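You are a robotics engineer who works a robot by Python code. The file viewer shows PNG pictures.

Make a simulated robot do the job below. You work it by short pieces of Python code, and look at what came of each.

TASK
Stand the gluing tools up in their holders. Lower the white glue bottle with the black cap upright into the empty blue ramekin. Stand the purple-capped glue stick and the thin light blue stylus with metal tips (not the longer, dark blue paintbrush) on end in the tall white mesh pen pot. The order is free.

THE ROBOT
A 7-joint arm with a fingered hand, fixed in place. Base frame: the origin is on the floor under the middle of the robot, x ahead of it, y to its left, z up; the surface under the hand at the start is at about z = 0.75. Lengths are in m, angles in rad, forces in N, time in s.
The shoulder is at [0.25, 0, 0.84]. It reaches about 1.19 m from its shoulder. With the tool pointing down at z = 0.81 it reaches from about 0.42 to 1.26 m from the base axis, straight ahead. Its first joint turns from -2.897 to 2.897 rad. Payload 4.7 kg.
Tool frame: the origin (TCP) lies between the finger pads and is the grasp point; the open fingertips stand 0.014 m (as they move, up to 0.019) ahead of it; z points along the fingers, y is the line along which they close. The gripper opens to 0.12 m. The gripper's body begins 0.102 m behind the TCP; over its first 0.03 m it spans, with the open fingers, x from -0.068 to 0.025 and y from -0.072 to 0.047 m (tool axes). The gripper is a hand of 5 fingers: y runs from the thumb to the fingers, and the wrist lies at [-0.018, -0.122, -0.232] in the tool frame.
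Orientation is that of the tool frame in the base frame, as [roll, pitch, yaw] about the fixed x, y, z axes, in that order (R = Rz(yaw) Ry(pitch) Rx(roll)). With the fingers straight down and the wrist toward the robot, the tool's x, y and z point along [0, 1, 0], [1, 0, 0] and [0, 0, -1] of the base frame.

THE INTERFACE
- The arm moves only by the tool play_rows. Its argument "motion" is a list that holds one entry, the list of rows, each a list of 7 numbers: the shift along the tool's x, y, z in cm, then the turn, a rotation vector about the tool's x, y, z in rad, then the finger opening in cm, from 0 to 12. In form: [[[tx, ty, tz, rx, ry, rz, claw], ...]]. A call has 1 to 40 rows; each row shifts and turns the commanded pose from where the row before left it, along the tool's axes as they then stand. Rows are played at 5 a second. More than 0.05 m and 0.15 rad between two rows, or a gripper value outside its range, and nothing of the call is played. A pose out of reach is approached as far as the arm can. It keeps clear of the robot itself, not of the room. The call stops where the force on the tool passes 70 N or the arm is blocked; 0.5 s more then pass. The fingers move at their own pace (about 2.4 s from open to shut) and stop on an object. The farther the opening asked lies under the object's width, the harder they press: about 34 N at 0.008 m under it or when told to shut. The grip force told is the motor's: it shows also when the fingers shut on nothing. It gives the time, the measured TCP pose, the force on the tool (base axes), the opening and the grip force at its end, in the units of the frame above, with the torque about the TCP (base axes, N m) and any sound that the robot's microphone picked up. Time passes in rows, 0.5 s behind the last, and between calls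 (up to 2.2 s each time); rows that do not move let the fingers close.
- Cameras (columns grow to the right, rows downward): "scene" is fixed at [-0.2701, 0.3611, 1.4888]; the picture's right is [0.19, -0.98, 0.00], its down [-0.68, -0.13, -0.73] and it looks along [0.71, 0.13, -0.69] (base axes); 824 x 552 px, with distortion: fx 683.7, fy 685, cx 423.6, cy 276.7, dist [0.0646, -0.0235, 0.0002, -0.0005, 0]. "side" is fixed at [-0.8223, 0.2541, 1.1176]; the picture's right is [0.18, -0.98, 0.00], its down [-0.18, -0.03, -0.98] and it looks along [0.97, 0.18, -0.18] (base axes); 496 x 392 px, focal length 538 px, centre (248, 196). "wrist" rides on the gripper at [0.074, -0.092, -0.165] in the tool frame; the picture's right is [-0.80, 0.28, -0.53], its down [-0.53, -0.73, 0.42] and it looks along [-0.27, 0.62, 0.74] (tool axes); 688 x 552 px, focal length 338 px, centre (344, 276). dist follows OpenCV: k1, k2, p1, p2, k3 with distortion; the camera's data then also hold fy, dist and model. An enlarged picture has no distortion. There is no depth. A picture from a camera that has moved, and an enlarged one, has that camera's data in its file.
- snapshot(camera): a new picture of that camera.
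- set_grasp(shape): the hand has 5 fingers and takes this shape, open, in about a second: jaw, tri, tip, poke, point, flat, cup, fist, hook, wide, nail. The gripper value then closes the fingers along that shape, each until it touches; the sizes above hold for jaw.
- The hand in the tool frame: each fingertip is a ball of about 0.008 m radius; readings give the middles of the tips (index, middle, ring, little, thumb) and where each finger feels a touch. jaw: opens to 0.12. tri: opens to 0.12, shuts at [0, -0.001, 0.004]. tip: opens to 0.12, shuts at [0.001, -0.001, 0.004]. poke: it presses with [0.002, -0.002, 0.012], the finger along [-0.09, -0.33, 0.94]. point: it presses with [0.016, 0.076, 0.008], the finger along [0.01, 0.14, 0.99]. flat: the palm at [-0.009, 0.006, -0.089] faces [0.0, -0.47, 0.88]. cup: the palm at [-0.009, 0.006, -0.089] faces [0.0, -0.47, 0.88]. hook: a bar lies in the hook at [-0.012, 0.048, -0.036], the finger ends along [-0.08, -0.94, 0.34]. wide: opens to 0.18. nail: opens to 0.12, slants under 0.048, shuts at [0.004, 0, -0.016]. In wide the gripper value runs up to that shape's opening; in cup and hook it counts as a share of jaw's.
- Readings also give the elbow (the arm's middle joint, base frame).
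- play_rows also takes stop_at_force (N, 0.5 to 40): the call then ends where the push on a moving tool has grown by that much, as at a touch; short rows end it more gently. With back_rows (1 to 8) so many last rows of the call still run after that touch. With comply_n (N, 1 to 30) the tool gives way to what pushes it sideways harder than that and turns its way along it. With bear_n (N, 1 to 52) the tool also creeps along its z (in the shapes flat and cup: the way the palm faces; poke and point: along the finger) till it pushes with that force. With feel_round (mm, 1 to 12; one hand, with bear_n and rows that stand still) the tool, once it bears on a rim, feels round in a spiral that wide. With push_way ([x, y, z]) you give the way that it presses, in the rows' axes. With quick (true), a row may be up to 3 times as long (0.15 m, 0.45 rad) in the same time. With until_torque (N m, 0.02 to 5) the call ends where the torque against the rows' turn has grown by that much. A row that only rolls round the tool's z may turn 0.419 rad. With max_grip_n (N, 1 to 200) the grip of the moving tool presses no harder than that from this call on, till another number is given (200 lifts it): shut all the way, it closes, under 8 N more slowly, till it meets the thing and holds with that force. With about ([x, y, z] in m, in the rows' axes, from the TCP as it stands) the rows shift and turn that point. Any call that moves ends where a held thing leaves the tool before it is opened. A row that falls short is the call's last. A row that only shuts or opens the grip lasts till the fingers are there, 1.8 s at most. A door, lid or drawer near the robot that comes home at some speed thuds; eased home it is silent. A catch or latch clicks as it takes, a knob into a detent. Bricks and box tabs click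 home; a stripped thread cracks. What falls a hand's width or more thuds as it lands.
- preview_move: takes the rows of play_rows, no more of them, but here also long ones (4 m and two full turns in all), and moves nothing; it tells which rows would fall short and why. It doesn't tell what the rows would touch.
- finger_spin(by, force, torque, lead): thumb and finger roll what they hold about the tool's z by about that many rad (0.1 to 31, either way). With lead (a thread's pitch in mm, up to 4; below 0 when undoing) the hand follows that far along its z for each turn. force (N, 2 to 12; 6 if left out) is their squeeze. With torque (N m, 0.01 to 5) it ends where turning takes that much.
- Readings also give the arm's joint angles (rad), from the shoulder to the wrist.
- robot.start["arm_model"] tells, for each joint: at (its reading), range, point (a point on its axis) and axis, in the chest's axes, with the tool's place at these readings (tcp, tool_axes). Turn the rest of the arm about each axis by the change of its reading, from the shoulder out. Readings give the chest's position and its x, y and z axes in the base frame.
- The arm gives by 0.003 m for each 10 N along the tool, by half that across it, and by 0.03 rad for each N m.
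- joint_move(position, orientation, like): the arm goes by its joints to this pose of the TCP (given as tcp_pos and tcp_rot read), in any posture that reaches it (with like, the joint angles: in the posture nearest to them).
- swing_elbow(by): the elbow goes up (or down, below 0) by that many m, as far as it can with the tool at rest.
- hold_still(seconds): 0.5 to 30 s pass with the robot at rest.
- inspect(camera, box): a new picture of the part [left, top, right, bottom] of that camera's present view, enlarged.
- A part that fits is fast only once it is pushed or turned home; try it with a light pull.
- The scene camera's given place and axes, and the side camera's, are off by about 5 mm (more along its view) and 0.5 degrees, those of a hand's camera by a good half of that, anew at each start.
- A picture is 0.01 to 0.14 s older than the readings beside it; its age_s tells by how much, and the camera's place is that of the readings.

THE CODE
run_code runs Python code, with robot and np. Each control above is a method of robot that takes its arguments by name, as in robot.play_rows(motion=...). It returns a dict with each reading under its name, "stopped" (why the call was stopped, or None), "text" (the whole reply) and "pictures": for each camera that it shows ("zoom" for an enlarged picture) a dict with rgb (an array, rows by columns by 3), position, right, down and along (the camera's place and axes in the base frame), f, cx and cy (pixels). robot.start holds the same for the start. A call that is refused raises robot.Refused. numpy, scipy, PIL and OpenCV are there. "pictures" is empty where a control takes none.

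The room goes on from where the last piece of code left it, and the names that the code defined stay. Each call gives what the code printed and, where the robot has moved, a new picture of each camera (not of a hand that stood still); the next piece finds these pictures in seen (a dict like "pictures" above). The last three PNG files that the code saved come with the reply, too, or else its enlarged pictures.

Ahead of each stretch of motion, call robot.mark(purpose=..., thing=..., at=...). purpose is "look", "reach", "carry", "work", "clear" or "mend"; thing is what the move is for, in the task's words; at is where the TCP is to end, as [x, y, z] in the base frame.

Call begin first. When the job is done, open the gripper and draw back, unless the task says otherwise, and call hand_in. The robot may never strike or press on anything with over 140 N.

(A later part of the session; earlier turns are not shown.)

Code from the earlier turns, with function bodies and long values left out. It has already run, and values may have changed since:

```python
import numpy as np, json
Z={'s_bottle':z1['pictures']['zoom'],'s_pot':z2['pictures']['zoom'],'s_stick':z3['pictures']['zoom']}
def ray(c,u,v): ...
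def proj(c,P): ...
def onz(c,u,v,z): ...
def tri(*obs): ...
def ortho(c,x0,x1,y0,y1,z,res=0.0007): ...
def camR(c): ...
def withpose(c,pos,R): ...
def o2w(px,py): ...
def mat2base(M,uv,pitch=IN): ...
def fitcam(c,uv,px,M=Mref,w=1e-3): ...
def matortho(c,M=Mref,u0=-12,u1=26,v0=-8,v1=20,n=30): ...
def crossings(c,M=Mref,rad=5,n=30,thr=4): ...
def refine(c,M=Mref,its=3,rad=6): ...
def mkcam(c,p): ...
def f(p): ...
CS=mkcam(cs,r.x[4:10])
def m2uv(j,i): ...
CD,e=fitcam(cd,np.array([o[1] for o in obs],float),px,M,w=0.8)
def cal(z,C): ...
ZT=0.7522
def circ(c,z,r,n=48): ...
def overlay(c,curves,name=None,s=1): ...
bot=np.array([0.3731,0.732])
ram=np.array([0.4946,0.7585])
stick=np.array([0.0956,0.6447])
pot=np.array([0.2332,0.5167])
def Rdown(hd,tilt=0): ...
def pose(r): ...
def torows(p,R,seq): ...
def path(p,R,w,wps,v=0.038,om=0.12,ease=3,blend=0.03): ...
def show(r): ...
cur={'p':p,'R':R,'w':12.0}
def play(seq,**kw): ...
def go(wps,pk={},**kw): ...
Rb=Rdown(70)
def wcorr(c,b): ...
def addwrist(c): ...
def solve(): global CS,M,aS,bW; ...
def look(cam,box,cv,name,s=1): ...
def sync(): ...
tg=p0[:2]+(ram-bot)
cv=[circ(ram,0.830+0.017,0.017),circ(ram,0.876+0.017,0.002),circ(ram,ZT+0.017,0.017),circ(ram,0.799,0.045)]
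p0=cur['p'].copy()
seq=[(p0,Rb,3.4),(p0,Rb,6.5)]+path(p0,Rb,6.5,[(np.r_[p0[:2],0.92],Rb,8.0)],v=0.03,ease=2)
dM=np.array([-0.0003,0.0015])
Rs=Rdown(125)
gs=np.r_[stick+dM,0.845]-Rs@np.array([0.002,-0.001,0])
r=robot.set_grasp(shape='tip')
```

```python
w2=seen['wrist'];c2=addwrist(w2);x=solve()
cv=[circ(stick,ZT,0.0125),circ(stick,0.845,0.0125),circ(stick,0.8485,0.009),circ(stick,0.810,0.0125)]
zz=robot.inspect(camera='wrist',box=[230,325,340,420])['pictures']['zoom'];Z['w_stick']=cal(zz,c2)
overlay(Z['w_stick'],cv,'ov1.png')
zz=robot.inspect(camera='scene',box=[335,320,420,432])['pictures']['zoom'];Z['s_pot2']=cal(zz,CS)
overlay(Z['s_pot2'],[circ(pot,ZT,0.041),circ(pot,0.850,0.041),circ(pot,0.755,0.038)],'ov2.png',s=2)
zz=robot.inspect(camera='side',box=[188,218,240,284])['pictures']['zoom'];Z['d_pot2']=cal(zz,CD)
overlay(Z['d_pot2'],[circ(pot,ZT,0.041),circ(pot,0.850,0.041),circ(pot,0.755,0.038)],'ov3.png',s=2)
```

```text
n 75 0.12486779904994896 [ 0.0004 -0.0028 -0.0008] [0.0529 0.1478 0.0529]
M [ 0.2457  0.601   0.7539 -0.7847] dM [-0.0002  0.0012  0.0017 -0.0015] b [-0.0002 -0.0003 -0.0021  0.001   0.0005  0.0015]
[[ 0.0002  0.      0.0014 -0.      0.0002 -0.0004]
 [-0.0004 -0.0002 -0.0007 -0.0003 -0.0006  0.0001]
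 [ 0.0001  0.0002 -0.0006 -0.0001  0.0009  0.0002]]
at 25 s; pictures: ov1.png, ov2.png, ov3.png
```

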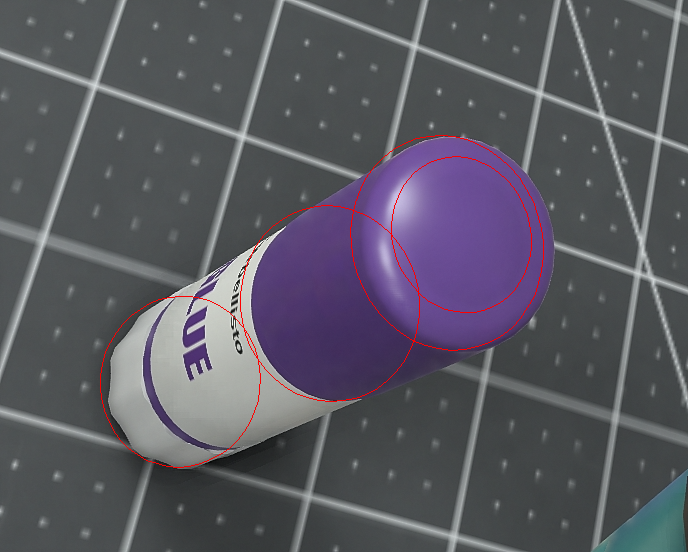

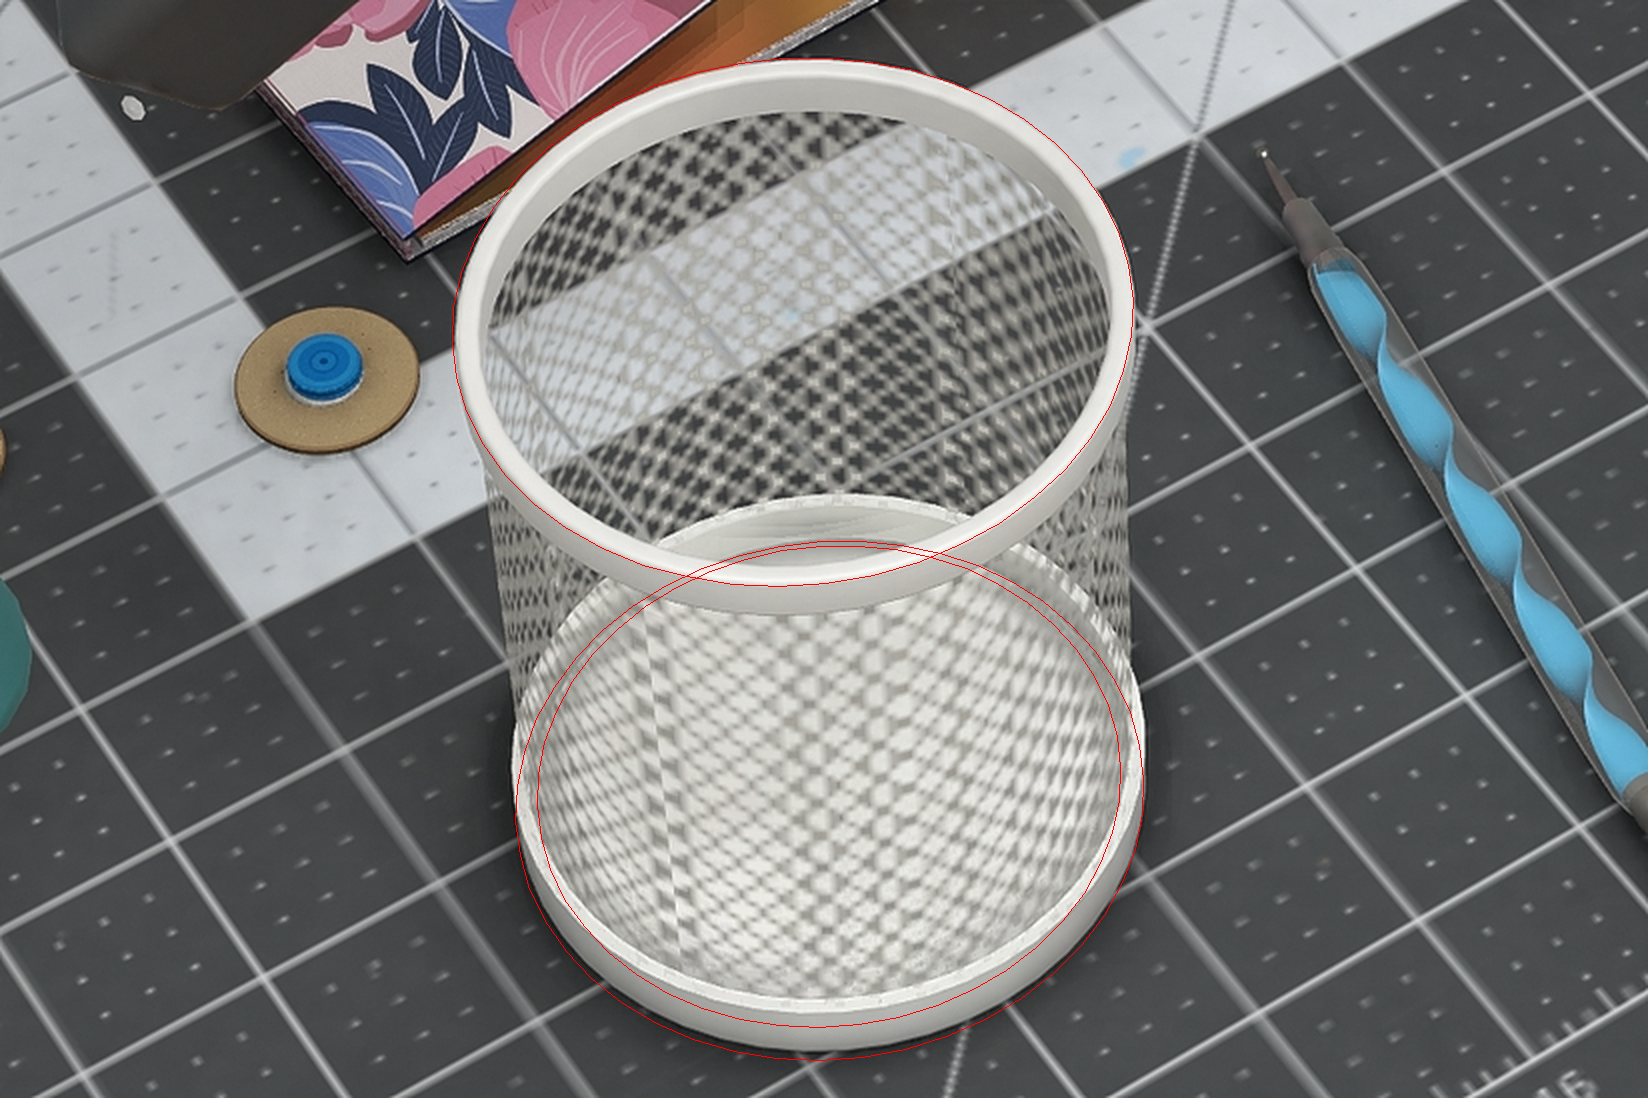

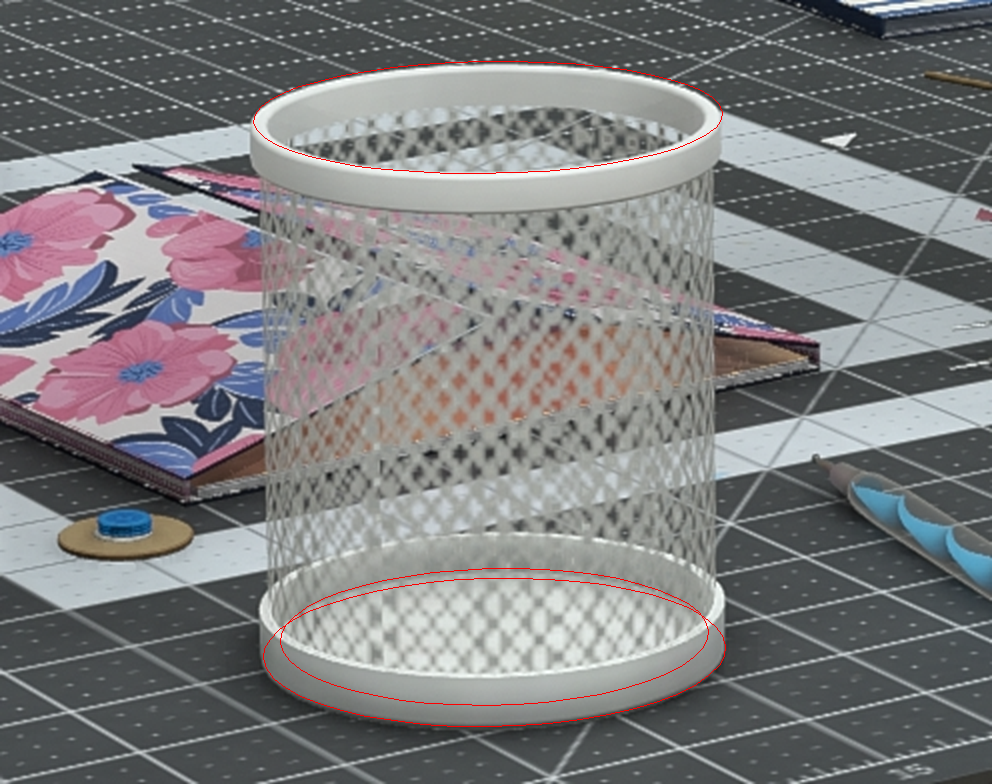

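```python
stick=np.array([0.0962,0.6450])
sync()
gs=np.array([0.0958,0.6472,0.8468])
robot.mark(purpose='reach',thing='purple-capped glue stick',at=[float(v) for v in gs])
p0=cur['p'].copy();seq=[]
for s,w in zip([0.06,0.2,0.4,0.6,0.8,0.94,1,1],[11,10,9,8,7,6,5,4]):
    seq.append((p0+(gs-p0)*s,Rs,w))
r=play(seq)
q,Q=pose(r);tips=(q+np.array(r['fingertips'])@Q.T)[[0,4]]
cv=[circ(stick,0.8485,0.009)]+[circ(t[:2],t[2],0.008) for t in tips]
look('scene',[180,375,290,480],cv,'ov1.png');look('side',[100,205,160,270],cv,'ov2.png',2);look('wrist',[260,270,420,440],cv,'ov3.png');
```

```text
clock: 27.8
tcp_pos: [0.097, 0.6455, 0.8458]
tcp_rot: [3.138, -0.004, -2.528]
contact_force: [0.0, -0.9, -0.2]
torque: [-0.04, -0.03, -0.01]
width: 0.0373
grip_force: 0.0
shape: tip
fingertips: [[0.0011, 0.0281, 0.0051], [-0.0099, -0.0051, -0.0564], [-0.0303, -0.0089, -0.0661], [-0.0433, -0.0091, -0.0738], [-0.0001, -0.0295, 0.0043]]
joint angles: [-1.689, 0.098, 0.386, 1.665, 0.656, 0.496, -0.998]
elbow: [0.229, 0.1739, 1.2767]
joints allow a turn about the tool's z of: [0.175, -2.618]
chest position: [0.2502, -0.001, 0.8403]
chest axes: [[1.0, 0.0, -0.0001], [0.0, 1.0, -0.0002], [0.0001, 0.0002, 1.0]]
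rows 8 err mm [ 1.2 -1.7 -1. ] deg [0.0367 0.3059 0.1559]
at 28 s; pictures: scene, wrist, side, ov1.png, ov2.png, ov3.png
```

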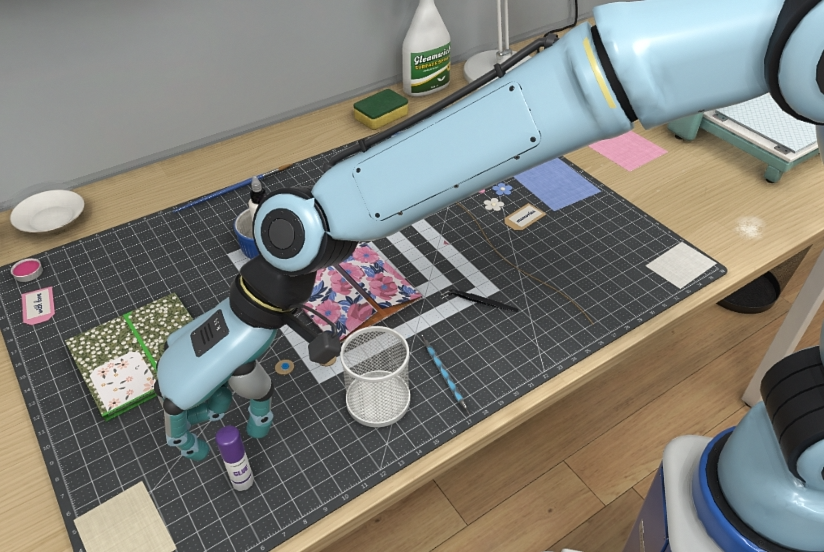

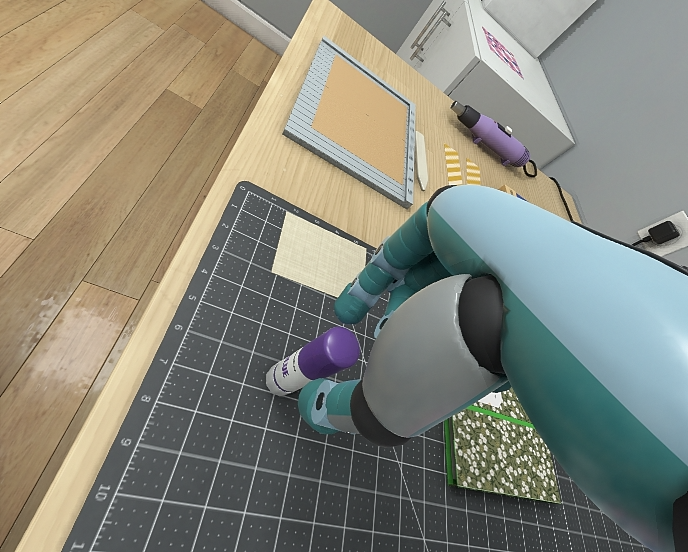

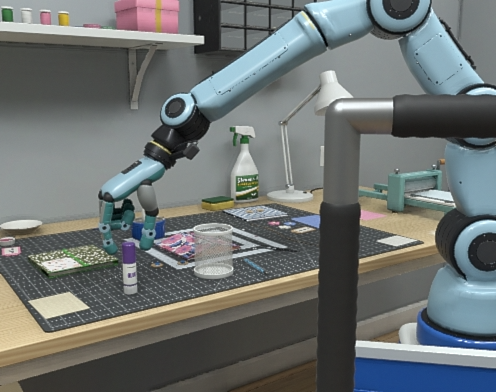

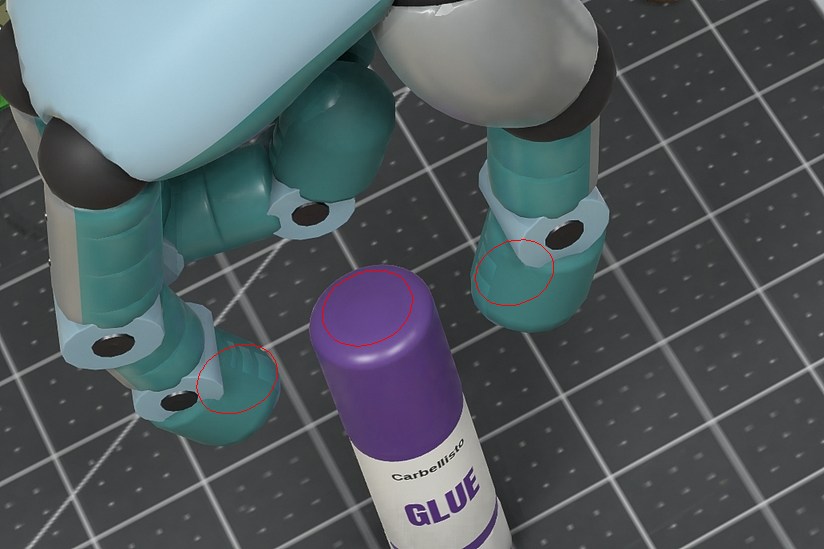

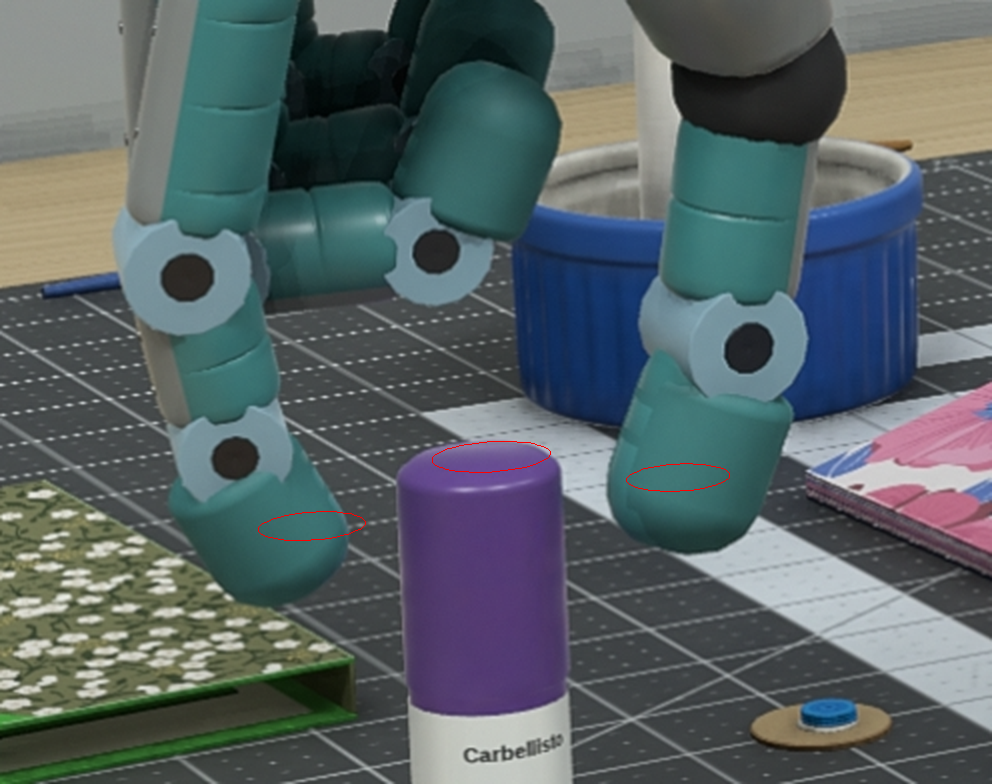

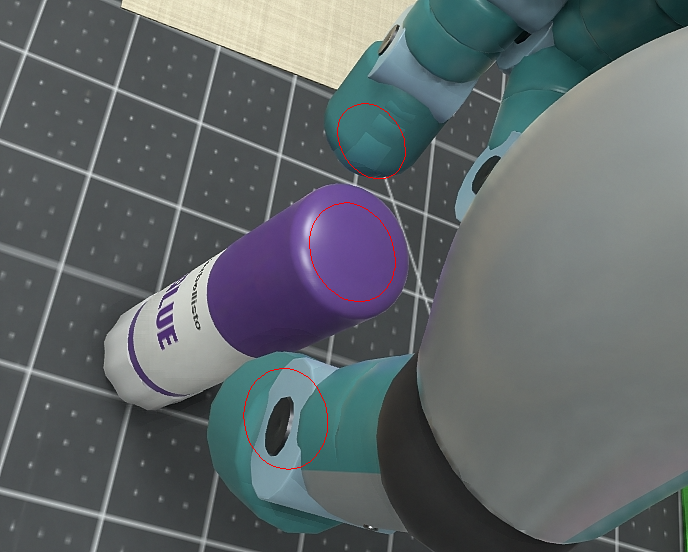

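```python
sync()
g=cur['p']+Rs@np.array([0,0.0016,-0.001])
r=play([(g,Rs,3.4),(g,Rs,1.0),(g,Rs,1.0),(g,Rs,1.0)],max_grip_n=8)
cv=[circ(stick,0.8485,0.009),circ(stick,ZT,0.0125)]
look('scene',[180,385,290,500],cv,'ov1.png');look('side',[95,215,165,300],cv,'ov2.png',2);
```

```text
clock: 29.8
tcp_pos: [0.0956, 0.6473, 0.8463]
tcp_rot: [3.141, 0.002, -2.528]
contact_force: [0.0, -0.8, 1.0]
mean force: [0.24, -0.13, 0.13]
torque: [-0.02, 0.02, 0.02]
width: 0.021
grip_force: 7.8
shape: tip
fingertips: [[0.0, 0.0184, 0.0059], [-0.0102, -0.0044, -0.0676], [-0.0292, -0.0074, -0.0753], [-0.0426, -0.0078, -0.0822], [0.0006, -0.0199, 0.0029]]
touch: [[0.0008, 0.0122, 0.0053], -, -, -, [-0.0009, -0.0125, 0.0034]]
joint angles: [-1.695, 0.103, 0.38, 1.663, 0.635, 0.494, -0.981]
elbow: [0.2316, 0.1726, 1.2795]
joints allow a turn about the tool's z of: [0.175, -2.618]
chest position: [0.2502, -0.001, 0.8403]
chest axes: [[1.0, 0.0, -0.0001], [0.0, 1.0, -0.0001], [0.0001, 0.0001, 1.0]]
rows 4 err mm [-0.4823  0.4894 -0.5   ] deg [ 0.0936 -0.0743  0.1563]
at 30 s; pictures: scene, wrist, side, ov1.png, ov2.png
```

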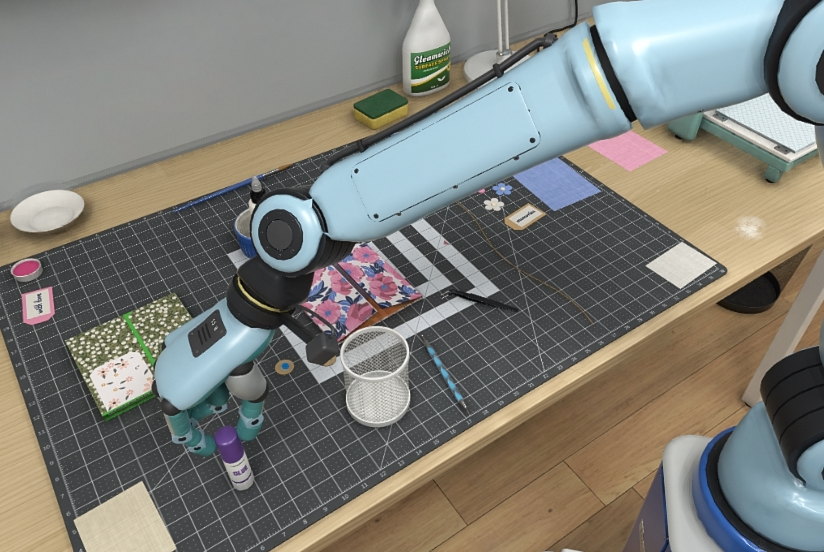

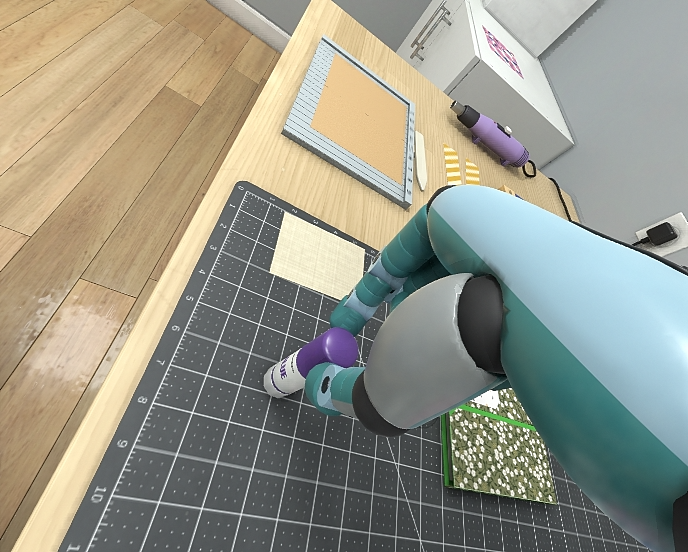

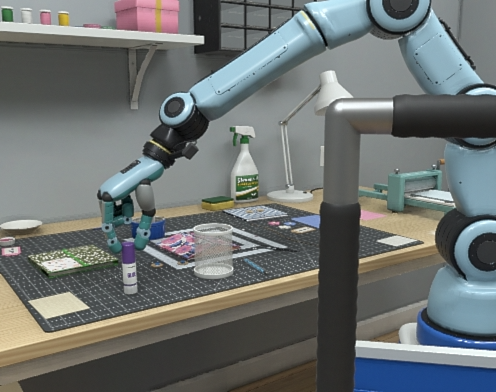

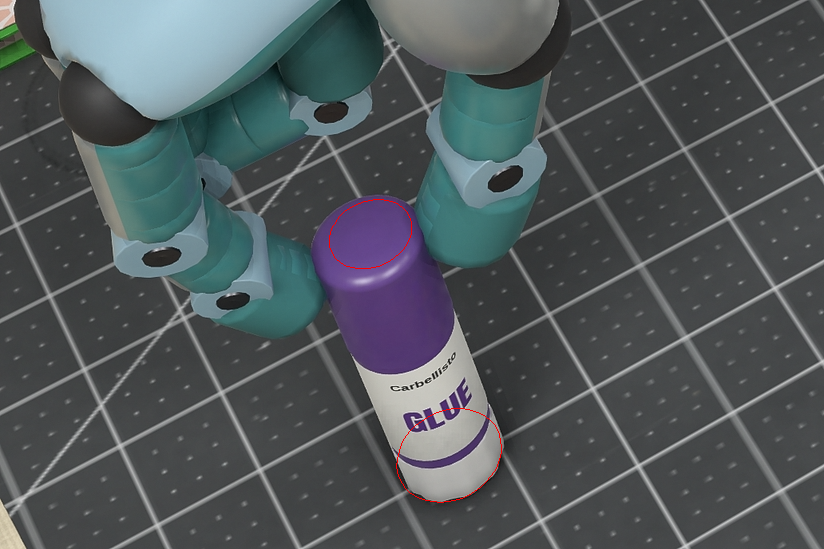

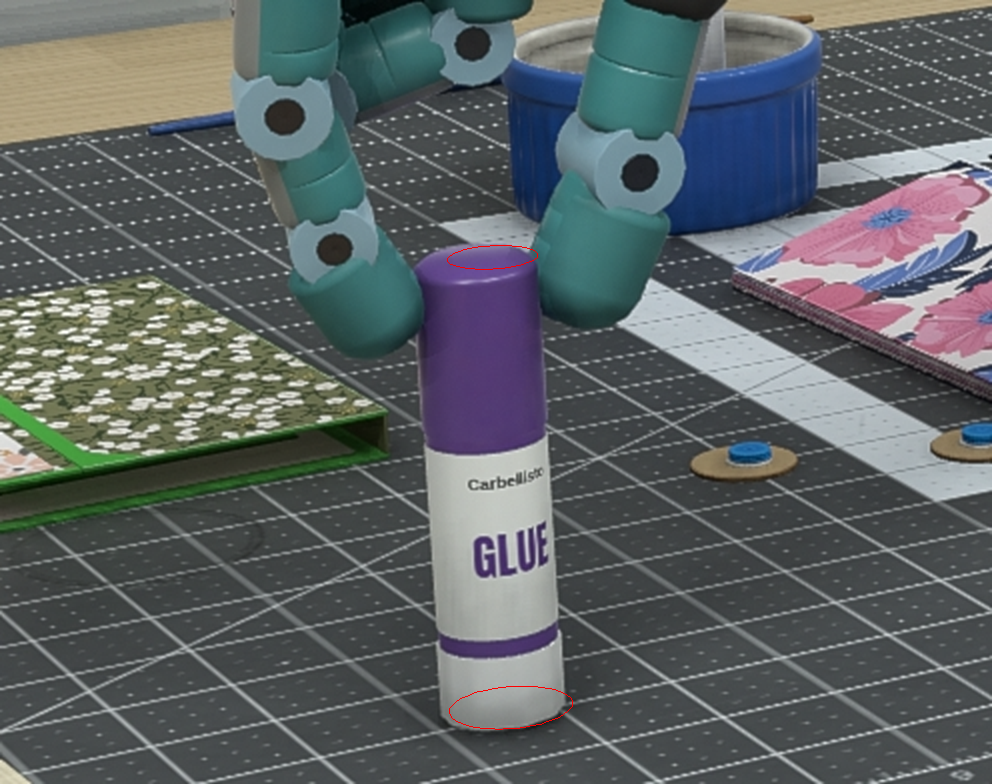

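```python
sync();p0=cur['p'].copy()
tg=np.array([0.2279,0.5138])
robot.mark(purpose='carry',thing='purple-capped glue stick',at=[0.2279,0.5138,0.853])
r=go([(np.r_[p0[:2],0.90],Rs,1.0),(np.r_[p0[:2]+0.25*(tg-p0[:2]),0.972],Rs,1.0),(np.r_[tg,0.975],Rs,1.0),(np.r_[tg,0.863],Rs,1.0)],pk=dict(v=0.024,blend=0.022,ease=3))
q,Q=pose(r)
cv=[circ(pot,0.8505,0.0377),circ(q[:2]-[0,0.0012],q[2]-0.094,0.0125)]
look('scene',[320,300,430,432],cv,'ov1.png');look('side',[180,200,250,285],cv,'ov2.png',2);look('wrist',[240,260,440,460],[],'ov3.png');
```

```text
clock: 34.3
tcp_pos: [0.2291, 0.5145, 0.8643]
tcp_rot: [-3.137, 0.0, -2.534]
contact_force: [0.5, 0.1, -0.7]
torque: [0.01, 0.01, 0.04]
width: 0.0208
grip_force: 8.0
shape: tip
fingertips: [[0.0008, 0.0169, 0.005], [-0.0102, -0.0031, -0.0694], [-0.0298, -0.0046, -0.0782], [-0.0443, -0.0071, -0.0838], [0.0006, -0.0199, 0.0029]]
touch: [[0.001, 0.0119, 0.0052], -, -, -, [0.0, -0.0128, 0.0028]]
joint angles: [-1.424, -0.182, 0.394, 1.963, 0.784, 0.618, -1.325]
elbow: [0.2569, 0.0503, 1.3069]
joints allow a turn about the tool's z of: [0.349, -2.269]
chest position: [0.2502, -0.001, 0.8403]
chest axes: [[1.0, 0.0, -0.0001], [0.0, 1.0, -0.0001], [0.0001, 0.0001, 1.0]]
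rows 20 err mm [1.2 0.7 1.3] deg [-0.2158 -0.1506 -0.1875]
at 34 s; pictures: scene, wrist, side, ov1.png, ov2.png, ov3.png
```

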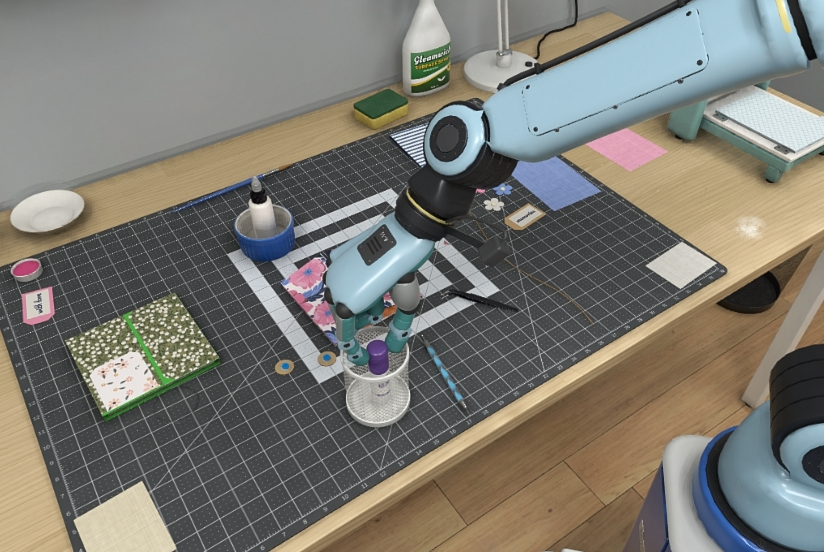

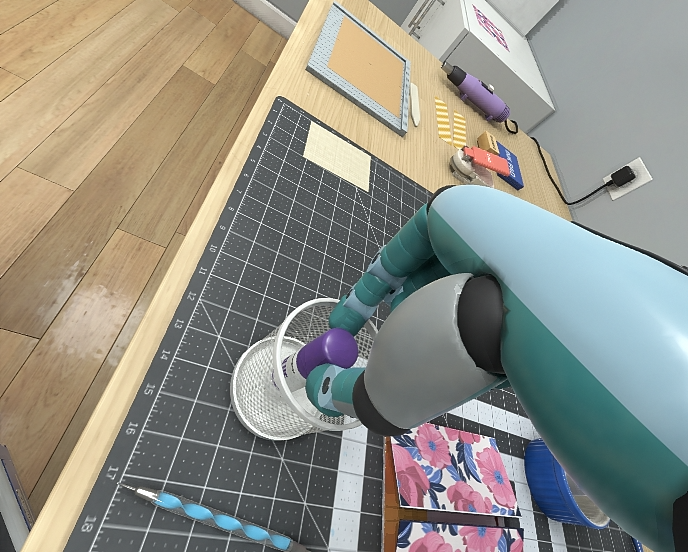

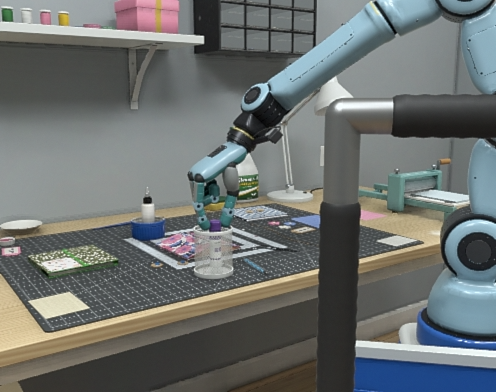

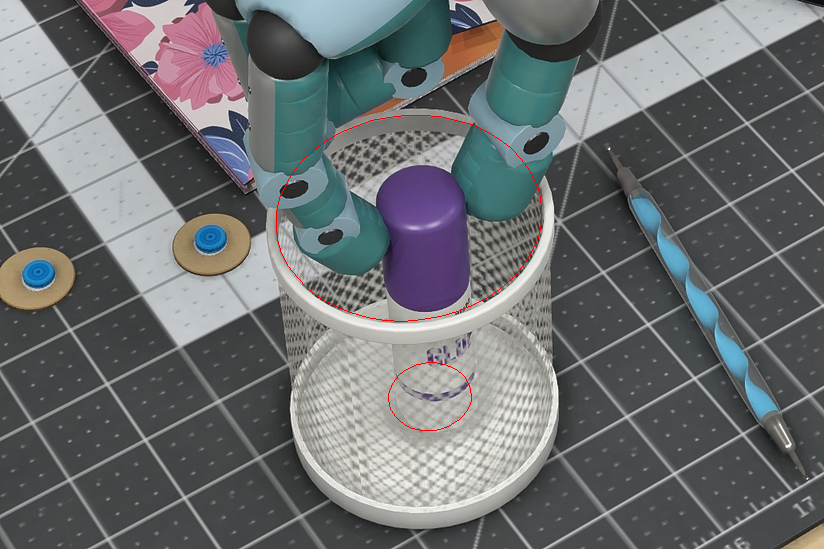

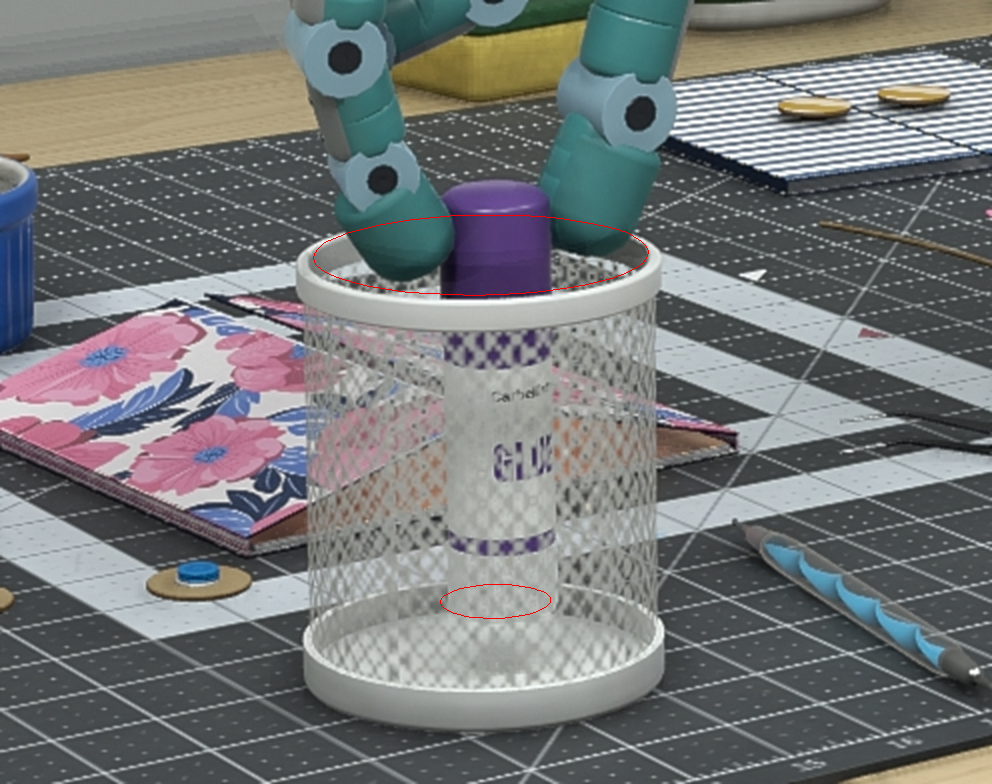

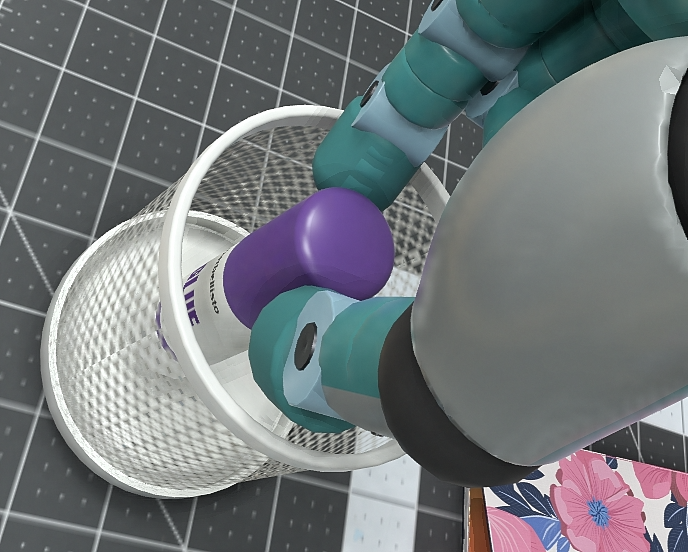

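```python
cA=look('scene',[320,300,430,432],[],None);cB=look('side',[180,200,250,285],[],None)
q,Q=pose(r)
def T(P): return (np.array(P)-q)@Q
for n,a,b in [('idx dip',(330,236),(382,179)),('idx pip',(294,188),(344,58)),('thumb ip',(536,142),(640,114)),('stick top',(420,193),(494,190))]:
    P,e=tri((cA,*a),(cB,b[0]/2,b[1]/2));print(n,T(P)*1000,e)
print('pot',T(np.r_[pot,0.8505])*1000)
# side silhouettes taken onto the tool's x=0 plane
def onplane(c,u,v,x0=0):
    o,d=ray(c,u,v);n=Q[:,0];return T(o+d*((q+x0*n-o)@n)/(d@n))*1000
for pt in [(335,215),(352,238),(378,268),(408,281),(453,245),(660,160),(646,200),(632,232),(600,254),(540,195)]:
    print(pt,onplane(cB,pt[0]/2,pt[1]/2))
def sph(c,P,rad):
    d=P-c['position'];d/=np.linalg.norm(d);a=np.cross(d,[0,0,1]);a/=np.linalg.norm(a);b=np.cross(d,a);t=np.linspace(0,2*np.pi,40)
    return P+rad*(np.outer(np.cos(t),a)+np.outer(np.sin(t),b))
mods=[((0.5,20.5,4.5),10),((0.5,28,-5),10.5),((0.5,-23,2.5),11),((0.5,-27.5,-8),11.5)]
for c,nm,s in ((cA,'ov1.png',1),(cB,'ov2.png',2)):
    overlay(c,[sph(c,q+Q@np.array(m)/1000,rr/1000) for m,rr in mods],nm,s=s)
```

```text
idx dip [11.8833 28.1925 -9.7062] [0.0005, 0.0005]
idx pip [ 15.4142  37.4804 -38.301 ] [0.0007, 0.0007]
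thumb ip [ 10.8962 -33.5253 -18.2638] [0.0003, 0.0003]
stick top [ 1.7511 -1.7784 -2.0489] [0.0003, 0.0003]
pot [-4.6222 -0.471  13.8023]
(335, 215) [ 0.    35.67   0.166]
(352, 238) [ 0.     31.8085  5.8106]
(378, 268) [ 0.     25.8425 13.3119]
(408, 281) [ 0.     18.8104 17.0669]
(453, 245) [0.     7.9497 9.9578]
(660, 160) [  0.     -42.6365  -4.5371]
(646, 200) [  0.     -39.0812   4.4466]
(632, 232) [  0.     -35.545   11.5626]
(600, 254) [  0.     -27.6098  15.861 ]
(540, 195) [  0.     -13.1593   0.623 ]
at 34 s; pictures: ov1.png, ov2.png
```

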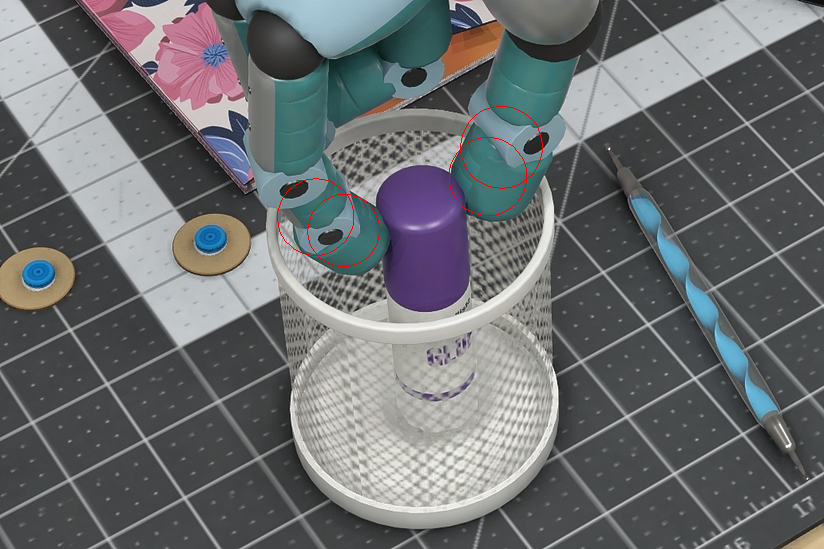

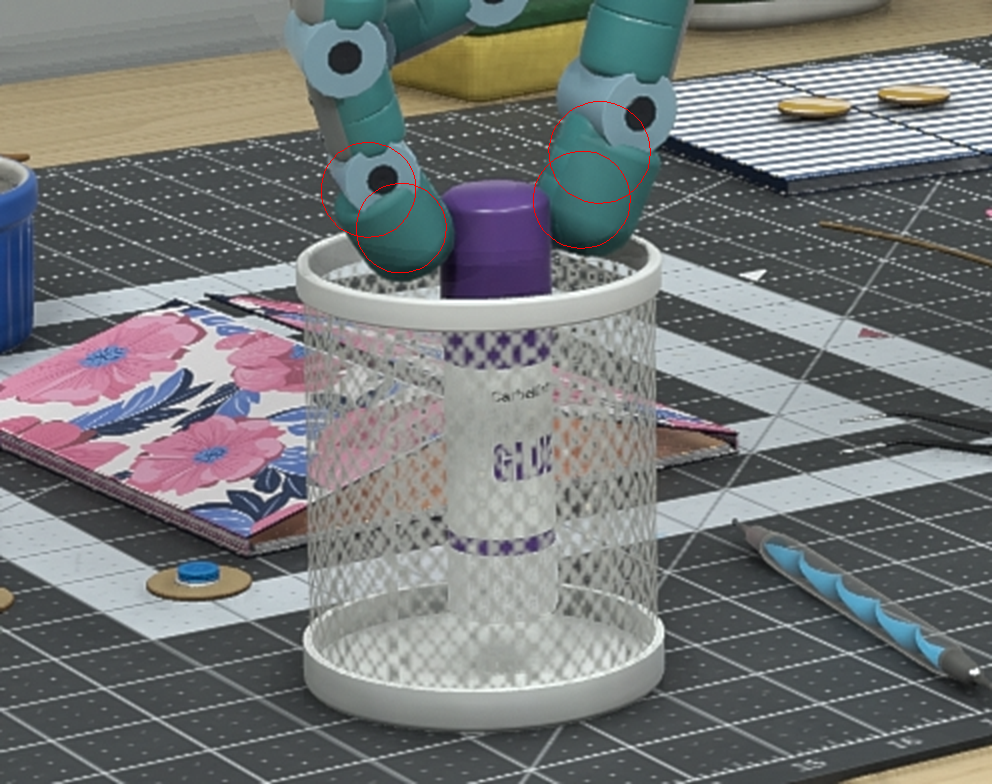

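```python
sync();p0=cur['p'].copy()
d=Rs@np.array([0.0,0.0016,0.0088])
r=play([(p0+d*s,Rs,1.0) for s in (0.4,0.75,1.0)],stop_at_force=2.0)
if not r['stopped']:
    robot.mark(purpose='clear',thing='purple-capped glue stick',at=[float(cur['p'][0]),float(cur['p'][1]),0.89])
    r=play([(cur['p'],Rs,2.65),(cur['p'],Rs,2.65)])
cv=[circ(pot,0.8505,0.0377)]
look('scene',[320,300,430,432],cv,'ov1.png');look('side',[180,200,250,285],cv,'ov2.png',2);
```

```text
clock: 35.3
tcp_pos: [0.2281, 0.5154, 0.8561]
tcp_rot: [3.141, 0.002, -2.528]
contact_force: [0.8, 0.6, 0.3]
torque: [-0.02, 0.0, 0.04]
width: 0.0226
grip_force: 7.9
shape: tip
fingertips: [[0.0011, 0.0183, 0.0042], [-0.0102, -0.0031, -0.0694], [-0.0298, -0.0046, -0.0782], [-0.0443, -0.0071, -0.0838], [0.0006, -0.0199, 0.0029]]
touch: [[0.0003, 0.0124, 0.0038], -, -, -, [0.0001, -0.0126, 0.0025]]
joint angles: [-1.424, -0.182, 0.414, 1.965, 0.819, 0.604, -1.372]
elbow: [0.2592, 0.0518, 1.3066]
joints allow a turn about the tool's z of: [0.349, -2.269]
chest position: [0.2502, -0.001, 0.8403]
chest axes: [[1.0, 0.0, -0.0001], [0.0, 1.0, -0.0001], [0.0001, 0.0001, 1.0]]
rows 3 err mm [-0.0823 -0.4106  0.6   ] deg [ 0.0936 -0.0743  0.1563]
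clock: 36.1
tcp_pos: [0.228, 0.5155, 0.8559]
tcp_rot: [3.141, 0.003, -2.528]
contact_force: [-0.2, -0.7, -0.6]
mean force: [0.14, 0.22, -0.3]
torque: [0.0, 0.02, 0.01]
width: 0.025
grip_force: 0.1
shape: tip
fingertips: [[0.0007, 0.0204, 0.0047], [-0.0102, -0.0031, -0.0694], [-0.0298, -0.0046, -0.0782], [-0.0443, -0.0071, -0.0838], [-0.0008, -0.0224, 0.003]]
joint angles: [-1.424, -0.182, 0.415, 1.965, 0.819, 0.604, -1.372]
elbow: [0.2592, 0.0518, 1.3066]
joints allow a turn about the tool's z of: [0.349, -2.269]
chest position: [0.2502, -0.001, 0.8403]
chest axes: [[1.0, 0.0, -0.0001], [0.0, 1.0, -0.0001], [0.0001, 0.0001, 1.0]]
rows 2 err mm [-0.1823 -0.3106  0.4   ] deg [ 0.1266 -0.1212  0.1563]
at 36 s; pictures: scene, wrist, side, ov1.png, ov2.png
```

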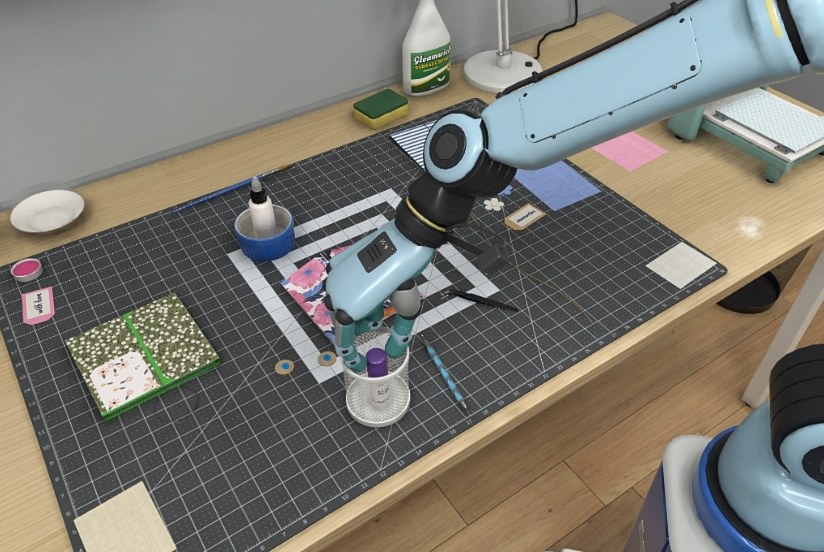

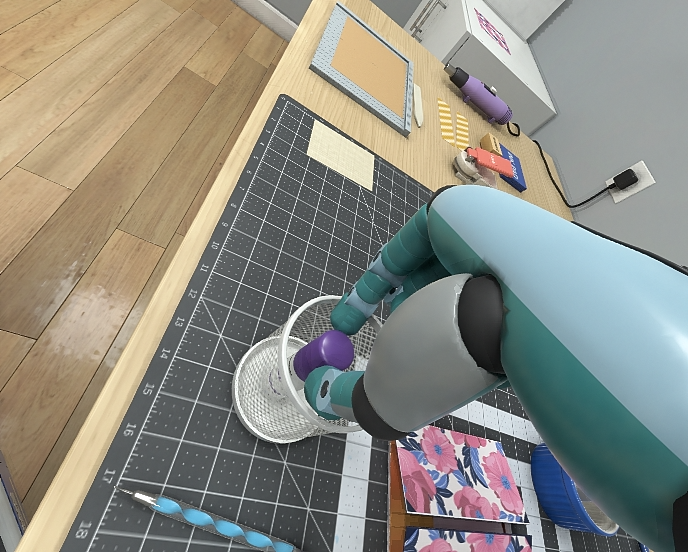

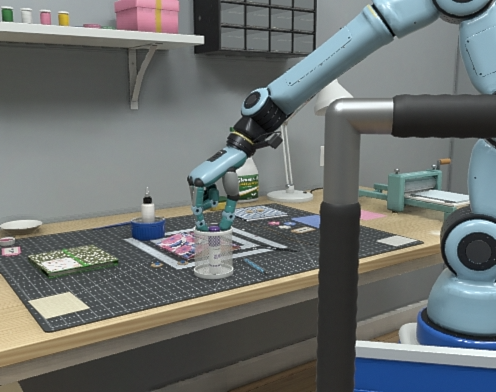

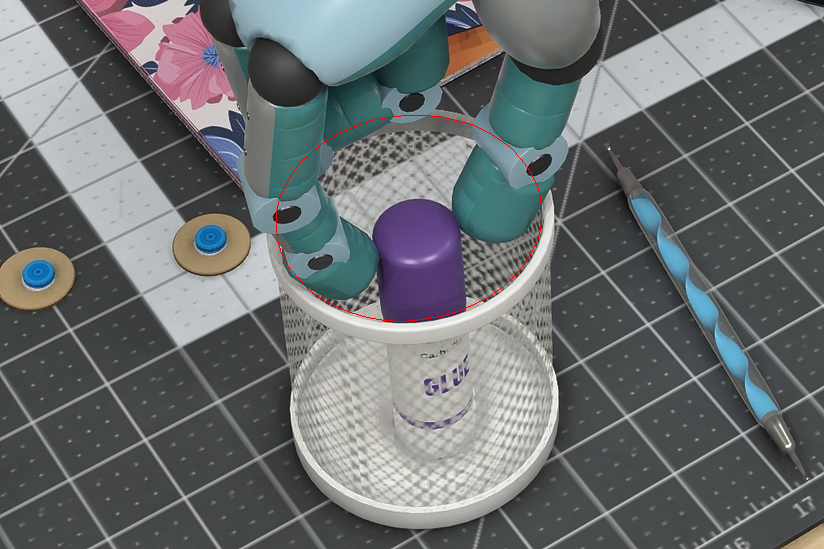

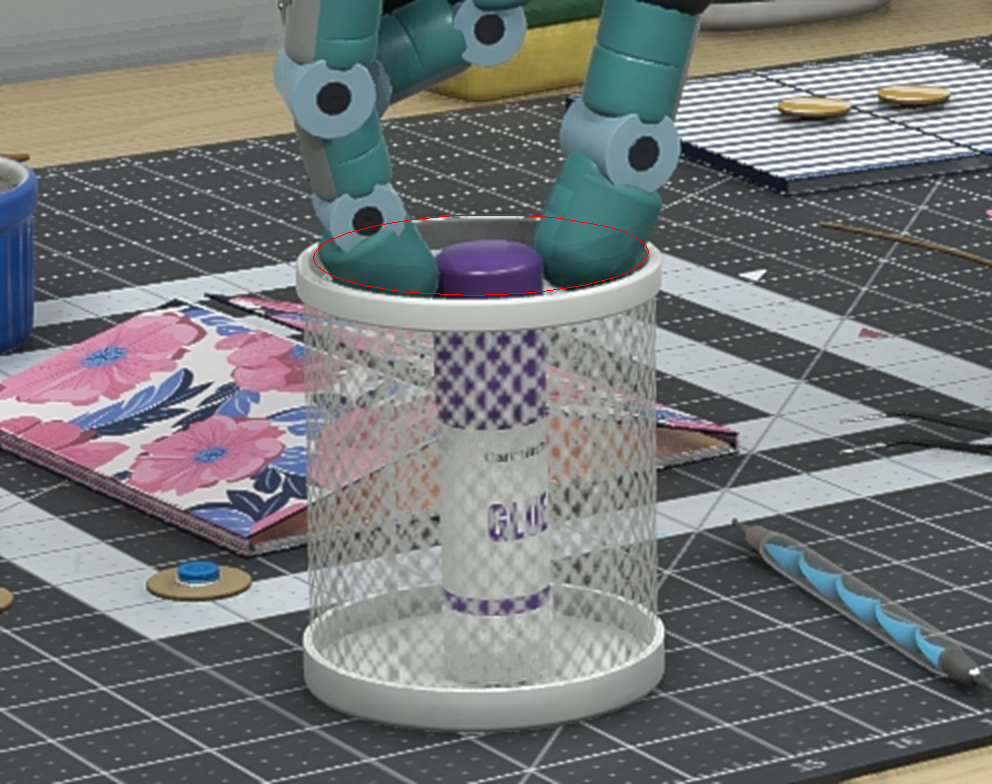

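```python
sync();p0=cur['p'].copy()
G=np.array([0.3280,0.4679])
robot.mark(purpose='clear',thing='purple-capped glue stick',at=[float(p0[0]),float(p0[1]),0.89])
r=play([(p0+[0,0,dz],Rs,w) for dz,w in ((0.004,2.65),(0.012,2.65),(0.023,3.2),(0.033,4.2))])
robot.mark(purpose='reach',thing='light blue stylus',at=[0.328,0.468,0.75])
sync()
r=go([(np.r_[G,0.89],Rs,8.0)],pk=dict(v=0.035,ease=2))
r=robot.set_grasp(shape='nail');cur['r']=r;cur['w']=12;print(r['text'])
```

```text
clock: 37.5
tcp_pos: [0.2287, 0.5151, 0.8875]
tcp_rot: [3.137, -0.005, -2.535]
contact_force: [0.4, 0.5, 1.4]
torque: [0.02, -0.01, 0.01]
width: 0.0406
grip_force: 0.1
shape: tip
fingertips: [[-0.0005, 0.0298, 0.0048], [-0.0111, -0.004, -0.0594], [-0.03, -0.0085, -0.0665], [-0.0429, -0.0106, -0.0751], [-0.0004, -0.0303, 0.0041]]
joint angles: [-1.422, -0.192, 0.368, 1.95, 0.754, 0.656, -1.279]
elbow: [0.2517, 0.0375, 1.3143]
joints allow a turn about the tool's z of: [0.349, -2.269]
chest position: [0.2502, -0.001, 0.8403]
chest axes: [[1.0, 0.0, -0.0001], [0.0, 1.0, -0.0001], [0.0001, 0.0001, 1.0]]
rows 4 err mm [ 0.7 -0.4 -1.4] deg [ 0.0521  0.3855 -0.2455]
clock: 39.4
tcp_pos: [0.3266, 0.4682, 0.8925]
tcp_rot: [-3.14, -0.003, -2.527]
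contact_force: [0.3, 0.5, 0.7]
torque: [-0.01, -0.01, -0.01]
width: 0.0802
grip_force: 0.0
shape: tip
fingertips: [[0.0003, 0.0477, 0.0054], [-0.0111, -0.0049, -0.0563], [-0.0288, -0.0082, -0.0663], [-0.0432, -0.0098, -0.0738], [0.0005, -0.0493, 0.0047]]
joint angles: [-1.169, -0.241, 0.387, 1.967, 0.771, 0.819, -1.497]
elbow: [0.2577, 0.018, 1.3116]
joints allow a turn about the tool's z of: [0.524, -2.094]
chest position: [0.2502, -0.001, 0.8403]
chest axes: [[1.0, 0.0, -0.0001], [0.0, 1.0, -0.0001], [0.0001, 0.0001, 1.0]]
rows 6 err mm [-1.4  0.3  2.5] deg [-0.1735  0.0881  0.2137]
clock: 40.3
tcp_pos: [0.3267, 0.4683, 0.8925]
tcp_rot: [-3.138, -0.003, -2.527]
contact_force: [-0.2, 0.1, -0.8]
torque: [-0.02, -0.01, -0.01]
width: 0.112
grip_force: 0.1
shape: nail
fingertips: [[-0.0006, 0.0671, 0.0028], [-0.0111, -0.0049, -0.0563], [-0.0288, -0.0082, -0.0663], [-0.0432, -0.0098, -0.0738], [-0.0001, -0.0698, 0.0029]]
joint angles: [-1.169, -0.241, 0.386, 1.967, 0.77, 0.819, -1.496]
elbow: [0.2577, 0.018, 1.3116]
chest position: [0.2502, -0.001, 0.8403]
chest axes: [[1.0, 0.0, -0.0001], [0.0, 1.0, -0.0001], [0.0001, 0.0001, 1.0]]
at 40 s; pictures: scene, wrist, side
```

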